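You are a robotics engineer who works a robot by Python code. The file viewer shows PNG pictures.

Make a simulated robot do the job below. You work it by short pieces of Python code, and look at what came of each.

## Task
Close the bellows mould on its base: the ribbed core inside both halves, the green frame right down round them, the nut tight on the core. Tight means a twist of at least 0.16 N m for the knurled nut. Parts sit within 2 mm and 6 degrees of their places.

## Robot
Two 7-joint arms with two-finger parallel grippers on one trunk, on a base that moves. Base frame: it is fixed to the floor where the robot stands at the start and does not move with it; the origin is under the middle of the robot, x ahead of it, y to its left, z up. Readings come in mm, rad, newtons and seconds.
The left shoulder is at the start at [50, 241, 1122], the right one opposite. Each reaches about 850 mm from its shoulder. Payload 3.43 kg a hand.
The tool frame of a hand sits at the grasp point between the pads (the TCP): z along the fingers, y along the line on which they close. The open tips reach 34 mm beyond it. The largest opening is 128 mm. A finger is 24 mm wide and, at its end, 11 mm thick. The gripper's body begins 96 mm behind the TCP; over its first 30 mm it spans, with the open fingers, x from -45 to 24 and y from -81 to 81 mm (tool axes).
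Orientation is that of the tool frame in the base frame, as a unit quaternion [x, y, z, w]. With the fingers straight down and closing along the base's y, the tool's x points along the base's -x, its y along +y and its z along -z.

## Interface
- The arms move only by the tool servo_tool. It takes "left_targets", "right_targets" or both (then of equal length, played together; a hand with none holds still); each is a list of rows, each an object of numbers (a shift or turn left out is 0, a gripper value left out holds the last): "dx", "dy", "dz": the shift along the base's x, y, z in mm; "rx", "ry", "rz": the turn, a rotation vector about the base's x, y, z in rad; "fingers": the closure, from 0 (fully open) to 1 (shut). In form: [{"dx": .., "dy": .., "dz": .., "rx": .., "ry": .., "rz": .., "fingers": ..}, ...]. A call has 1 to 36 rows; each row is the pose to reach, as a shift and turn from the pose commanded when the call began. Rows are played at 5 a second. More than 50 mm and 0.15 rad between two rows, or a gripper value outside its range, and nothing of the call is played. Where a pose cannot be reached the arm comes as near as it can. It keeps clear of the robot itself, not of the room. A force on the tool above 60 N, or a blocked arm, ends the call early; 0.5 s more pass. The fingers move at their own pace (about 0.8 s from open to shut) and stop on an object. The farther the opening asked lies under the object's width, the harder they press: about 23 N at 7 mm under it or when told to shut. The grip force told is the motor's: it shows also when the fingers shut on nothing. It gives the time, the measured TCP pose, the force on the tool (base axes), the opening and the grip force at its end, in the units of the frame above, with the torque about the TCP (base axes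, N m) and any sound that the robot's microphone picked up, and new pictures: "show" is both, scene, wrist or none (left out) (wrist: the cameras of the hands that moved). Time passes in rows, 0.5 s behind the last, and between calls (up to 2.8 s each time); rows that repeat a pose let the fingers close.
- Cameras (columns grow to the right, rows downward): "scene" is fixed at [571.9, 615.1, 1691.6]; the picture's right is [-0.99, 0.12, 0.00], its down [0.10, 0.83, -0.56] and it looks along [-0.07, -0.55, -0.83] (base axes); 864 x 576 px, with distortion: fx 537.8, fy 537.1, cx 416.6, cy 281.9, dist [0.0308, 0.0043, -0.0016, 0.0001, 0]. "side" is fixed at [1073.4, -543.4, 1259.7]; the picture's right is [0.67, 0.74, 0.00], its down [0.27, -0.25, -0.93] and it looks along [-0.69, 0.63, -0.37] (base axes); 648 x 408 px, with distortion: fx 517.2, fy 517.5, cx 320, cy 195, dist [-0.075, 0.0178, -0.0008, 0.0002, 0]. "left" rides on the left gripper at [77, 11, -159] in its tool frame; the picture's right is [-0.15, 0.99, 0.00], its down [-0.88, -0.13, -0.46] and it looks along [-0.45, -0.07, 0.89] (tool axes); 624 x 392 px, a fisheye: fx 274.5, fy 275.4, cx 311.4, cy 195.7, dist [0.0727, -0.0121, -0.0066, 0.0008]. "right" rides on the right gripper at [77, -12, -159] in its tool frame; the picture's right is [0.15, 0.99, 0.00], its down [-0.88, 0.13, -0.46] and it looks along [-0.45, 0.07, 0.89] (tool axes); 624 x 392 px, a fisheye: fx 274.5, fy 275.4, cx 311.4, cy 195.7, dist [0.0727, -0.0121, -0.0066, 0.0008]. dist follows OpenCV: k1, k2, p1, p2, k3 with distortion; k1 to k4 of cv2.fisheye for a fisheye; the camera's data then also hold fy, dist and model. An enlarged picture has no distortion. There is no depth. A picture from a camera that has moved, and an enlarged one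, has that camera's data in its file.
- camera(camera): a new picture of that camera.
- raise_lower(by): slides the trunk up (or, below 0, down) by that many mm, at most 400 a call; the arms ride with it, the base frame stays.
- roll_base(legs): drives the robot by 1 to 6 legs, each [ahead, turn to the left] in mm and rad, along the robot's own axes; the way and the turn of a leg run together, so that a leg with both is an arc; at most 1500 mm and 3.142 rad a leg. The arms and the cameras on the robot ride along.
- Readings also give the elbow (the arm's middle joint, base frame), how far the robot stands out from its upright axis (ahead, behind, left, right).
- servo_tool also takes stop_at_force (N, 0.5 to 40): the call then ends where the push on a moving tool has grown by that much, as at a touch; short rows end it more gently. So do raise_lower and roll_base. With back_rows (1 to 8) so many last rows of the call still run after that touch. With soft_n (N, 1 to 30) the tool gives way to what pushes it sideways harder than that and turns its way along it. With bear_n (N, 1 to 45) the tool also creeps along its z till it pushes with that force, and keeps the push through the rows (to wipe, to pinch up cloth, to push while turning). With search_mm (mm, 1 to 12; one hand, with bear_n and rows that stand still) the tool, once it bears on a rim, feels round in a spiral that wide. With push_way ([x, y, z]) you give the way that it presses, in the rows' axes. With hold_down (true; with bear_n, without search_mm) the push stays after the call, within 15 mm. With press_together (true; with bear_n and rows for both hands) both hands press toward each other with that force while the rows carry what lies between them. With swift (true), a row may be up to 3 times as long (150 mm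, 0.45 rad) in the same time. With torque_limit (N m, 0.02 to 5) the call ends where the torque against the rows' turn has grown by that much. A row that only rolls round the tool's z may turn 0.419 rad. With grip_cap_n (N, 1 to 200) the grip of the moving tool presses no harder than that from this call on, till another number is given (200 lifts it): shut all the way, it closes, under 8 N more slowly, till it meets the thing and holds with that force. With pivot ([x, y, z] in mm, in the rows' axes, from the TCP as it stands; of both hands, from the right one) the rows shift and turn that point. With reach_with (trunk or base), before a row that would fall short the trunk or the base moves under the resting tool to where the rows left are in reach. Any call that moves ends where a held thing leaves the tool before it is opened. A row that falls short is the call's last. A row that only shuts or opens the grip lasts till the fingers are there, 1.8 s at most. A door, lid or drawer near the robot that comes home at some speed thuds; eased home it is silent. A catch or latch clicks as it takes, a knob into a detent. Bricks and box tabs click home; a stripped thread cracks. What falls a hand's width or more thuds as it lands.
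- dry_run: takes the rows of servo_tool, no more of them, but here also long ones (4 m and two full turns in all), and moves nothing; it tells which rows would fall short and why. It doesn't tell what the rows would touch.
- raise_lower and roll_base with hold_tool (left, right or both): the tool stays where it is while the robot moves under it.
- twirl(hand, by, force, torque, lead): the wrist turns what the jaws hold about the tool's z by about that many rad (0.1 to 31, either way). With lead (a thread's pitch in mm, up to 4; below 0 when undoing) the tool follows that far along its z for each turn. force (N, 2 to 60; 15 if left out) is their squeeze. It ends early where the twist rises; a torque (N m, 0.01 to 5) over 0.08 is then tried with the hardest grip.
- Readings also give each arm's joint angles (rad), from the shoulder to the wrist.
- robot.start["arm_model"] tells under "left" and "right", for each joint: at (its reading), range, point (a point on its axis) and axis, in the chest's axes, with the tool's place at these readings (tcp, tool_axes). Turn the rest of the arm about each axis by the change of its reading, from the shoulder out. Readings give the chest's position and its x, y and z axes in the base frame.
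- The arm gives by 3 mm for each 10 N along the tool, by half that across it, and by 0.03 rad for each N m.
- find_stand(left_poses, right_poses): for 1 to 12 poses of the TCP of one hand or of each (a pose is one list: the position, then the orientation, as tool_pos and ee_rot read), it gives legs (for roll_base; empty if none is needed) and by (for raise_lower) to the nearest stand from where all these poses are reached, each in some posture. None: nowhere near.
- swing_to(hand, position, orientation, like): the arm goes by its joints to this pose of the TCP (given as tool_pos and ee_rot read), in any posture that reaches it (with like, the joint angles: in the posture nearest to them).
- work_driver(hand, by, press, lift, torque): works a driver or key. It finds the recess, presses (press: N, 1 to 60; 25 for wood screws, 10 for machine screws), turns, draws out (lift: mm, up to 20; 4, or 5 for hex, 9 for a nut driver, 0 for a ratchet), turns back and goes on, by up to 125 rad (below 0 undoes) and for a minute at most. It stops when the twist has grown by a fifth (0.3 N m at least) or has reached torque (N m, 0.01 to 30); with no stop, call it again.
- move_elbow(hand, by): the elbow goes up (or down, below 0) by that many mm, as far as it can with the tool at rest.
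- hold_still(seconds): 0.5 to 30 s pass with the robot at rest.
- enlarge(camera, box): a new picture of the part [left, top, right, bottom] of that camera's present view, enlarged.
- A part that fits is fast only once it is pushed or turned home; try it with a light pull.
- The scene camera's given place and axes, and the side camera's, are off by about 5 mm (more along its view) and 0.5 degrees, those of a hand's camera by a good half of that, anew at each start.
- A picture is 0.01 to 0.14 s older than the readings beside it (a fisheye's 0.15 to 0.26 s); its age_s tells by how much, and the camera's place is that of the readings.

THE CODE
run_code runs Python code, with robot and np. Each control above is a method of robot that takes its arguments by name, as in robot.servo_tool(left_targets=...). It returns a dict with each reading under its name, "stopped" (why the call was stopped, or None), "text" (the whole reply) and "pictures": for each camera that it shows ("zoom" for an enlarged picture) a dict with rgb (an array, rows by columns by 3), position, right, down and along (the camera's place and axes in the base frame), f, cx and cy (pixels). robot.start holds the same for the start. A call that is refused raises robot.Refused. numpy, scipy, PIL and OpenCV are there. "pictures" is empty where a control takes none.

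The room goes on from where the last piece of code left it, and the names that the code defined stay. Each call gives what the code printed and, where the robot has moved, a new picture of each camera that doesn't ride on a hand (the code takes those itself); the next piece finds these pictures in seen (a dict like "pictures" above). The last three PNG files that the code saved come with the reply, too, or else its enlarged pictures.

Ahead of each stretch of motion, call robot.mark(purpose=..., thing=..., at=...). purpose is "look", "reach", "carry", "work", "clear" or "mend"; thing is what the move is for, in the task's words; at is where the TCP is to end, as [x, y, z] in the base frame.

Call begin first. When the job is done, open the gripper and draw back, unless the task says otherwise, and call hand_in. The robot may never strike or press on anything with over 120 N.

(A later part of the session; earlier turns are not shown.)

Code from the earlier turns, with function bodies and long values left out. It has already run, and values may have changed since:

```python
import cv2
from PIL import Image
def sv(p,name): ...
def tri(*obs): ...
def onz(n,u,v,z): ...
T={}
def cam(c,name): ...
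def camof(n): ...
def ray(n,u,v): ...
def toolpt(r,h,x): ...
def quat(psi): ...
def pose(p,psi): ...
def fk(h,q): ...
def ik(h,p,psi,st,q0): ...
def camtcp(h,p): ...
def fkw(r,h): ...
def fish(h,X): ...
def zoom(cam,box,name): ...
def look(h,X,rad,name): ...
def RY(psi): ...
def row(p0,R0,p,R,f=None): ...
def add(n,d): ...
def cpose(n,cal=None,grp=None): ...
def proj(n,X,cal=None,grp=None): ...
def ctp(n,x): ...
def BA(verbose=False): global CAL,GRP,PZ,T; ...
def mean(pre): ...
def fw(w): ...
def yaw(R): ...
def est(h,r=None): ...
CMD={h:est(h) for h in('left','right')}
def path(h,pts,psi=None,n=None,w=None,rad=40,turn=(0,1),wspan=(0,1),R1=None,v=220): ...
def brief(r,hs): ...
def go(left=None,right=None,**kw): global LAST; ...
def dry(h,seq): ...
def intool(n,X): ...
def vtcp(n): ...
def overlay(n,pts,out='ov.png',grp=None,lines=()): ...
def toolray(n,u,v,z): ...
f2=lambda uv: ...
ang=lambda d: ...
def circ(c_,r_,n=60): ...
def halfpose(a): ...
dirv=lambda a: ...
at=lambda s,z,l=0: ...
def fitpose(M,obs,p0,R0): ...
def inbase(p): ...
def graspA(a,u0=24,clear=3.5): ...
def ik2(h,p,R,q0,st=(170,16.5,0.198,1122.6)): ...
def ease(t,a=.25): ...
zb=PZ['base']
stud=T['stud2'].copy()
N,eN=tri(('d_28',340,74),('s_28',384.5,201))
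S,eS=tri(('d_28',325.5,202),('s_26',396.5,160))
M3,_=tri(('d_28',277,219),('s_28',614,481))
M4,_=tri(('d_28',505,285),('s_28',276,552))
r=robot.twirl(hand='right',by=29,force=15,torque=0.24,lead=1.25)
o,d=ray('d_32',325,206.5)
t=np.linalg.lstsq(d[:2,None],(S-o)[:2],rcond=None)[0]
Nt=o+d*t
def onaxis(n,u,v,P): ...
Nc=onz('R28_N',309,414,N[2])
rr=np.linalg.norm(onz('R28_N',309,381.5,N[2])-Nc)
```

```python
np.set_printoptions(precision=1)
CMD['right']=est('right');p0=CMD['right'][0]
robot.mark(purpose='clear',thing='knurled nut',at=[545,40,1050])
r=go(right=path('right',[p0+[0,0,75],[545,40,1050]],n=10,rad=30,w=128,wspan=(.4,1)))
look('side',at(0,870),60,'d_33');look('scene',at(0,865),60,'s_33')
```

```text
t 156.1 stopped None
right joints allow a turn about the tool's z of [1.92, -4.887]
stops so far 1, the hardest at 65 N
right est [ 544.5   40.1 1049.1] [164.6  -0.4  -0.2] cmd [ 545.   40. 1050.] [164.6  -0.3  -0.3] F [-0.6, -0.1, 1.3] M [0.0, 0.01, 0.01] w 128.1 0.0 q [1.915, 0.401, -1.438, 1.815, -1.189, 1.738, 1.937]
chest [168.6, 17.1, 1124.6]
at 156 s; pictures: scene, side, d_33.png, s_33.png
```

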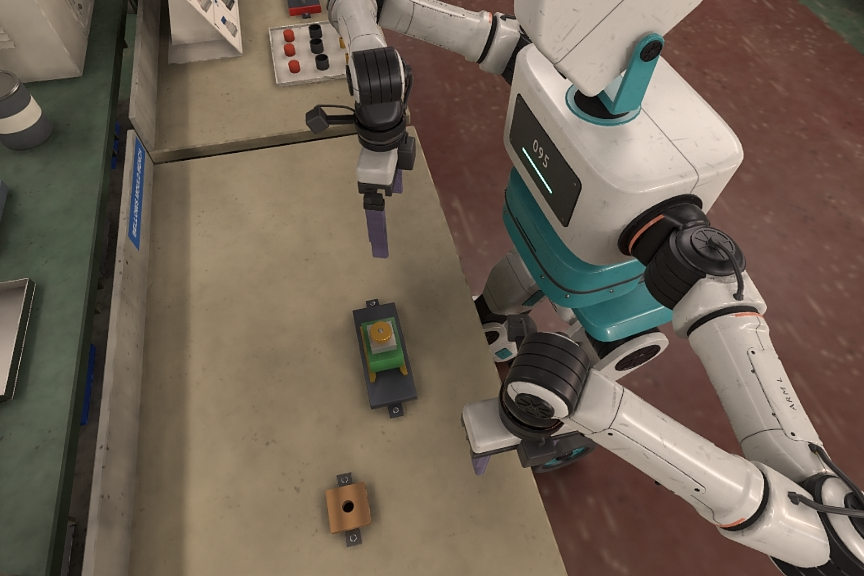

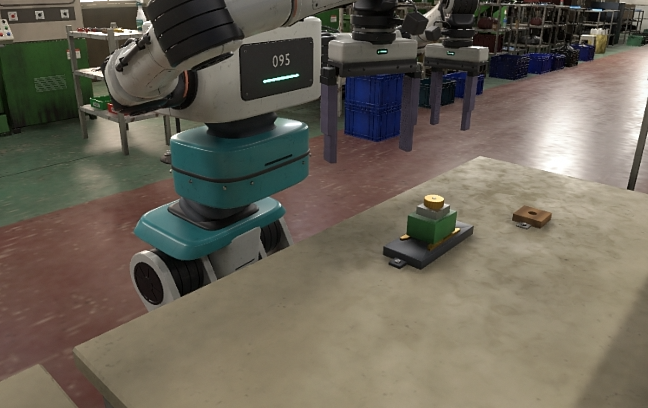

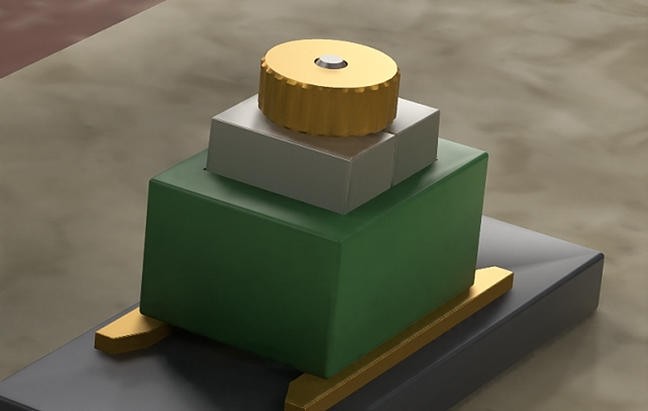

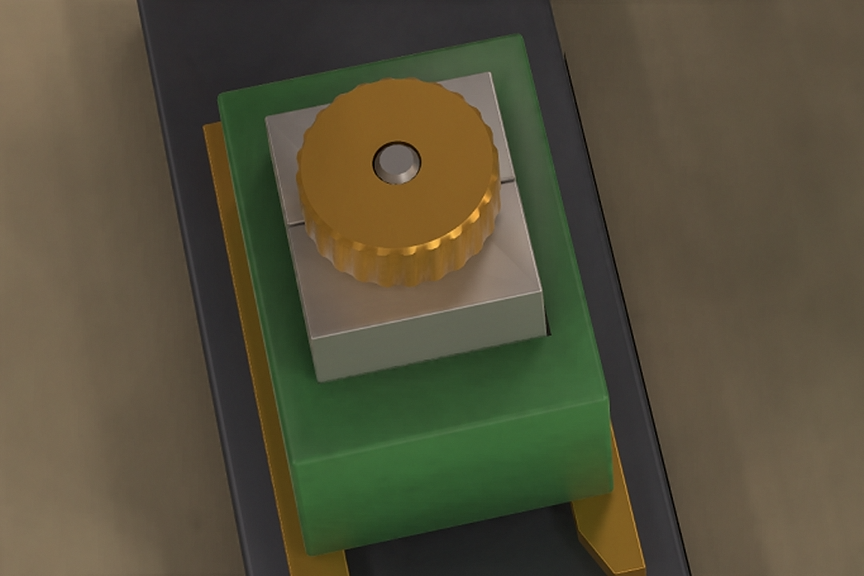

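Request:
hand_in()

```text
Handed in.
```

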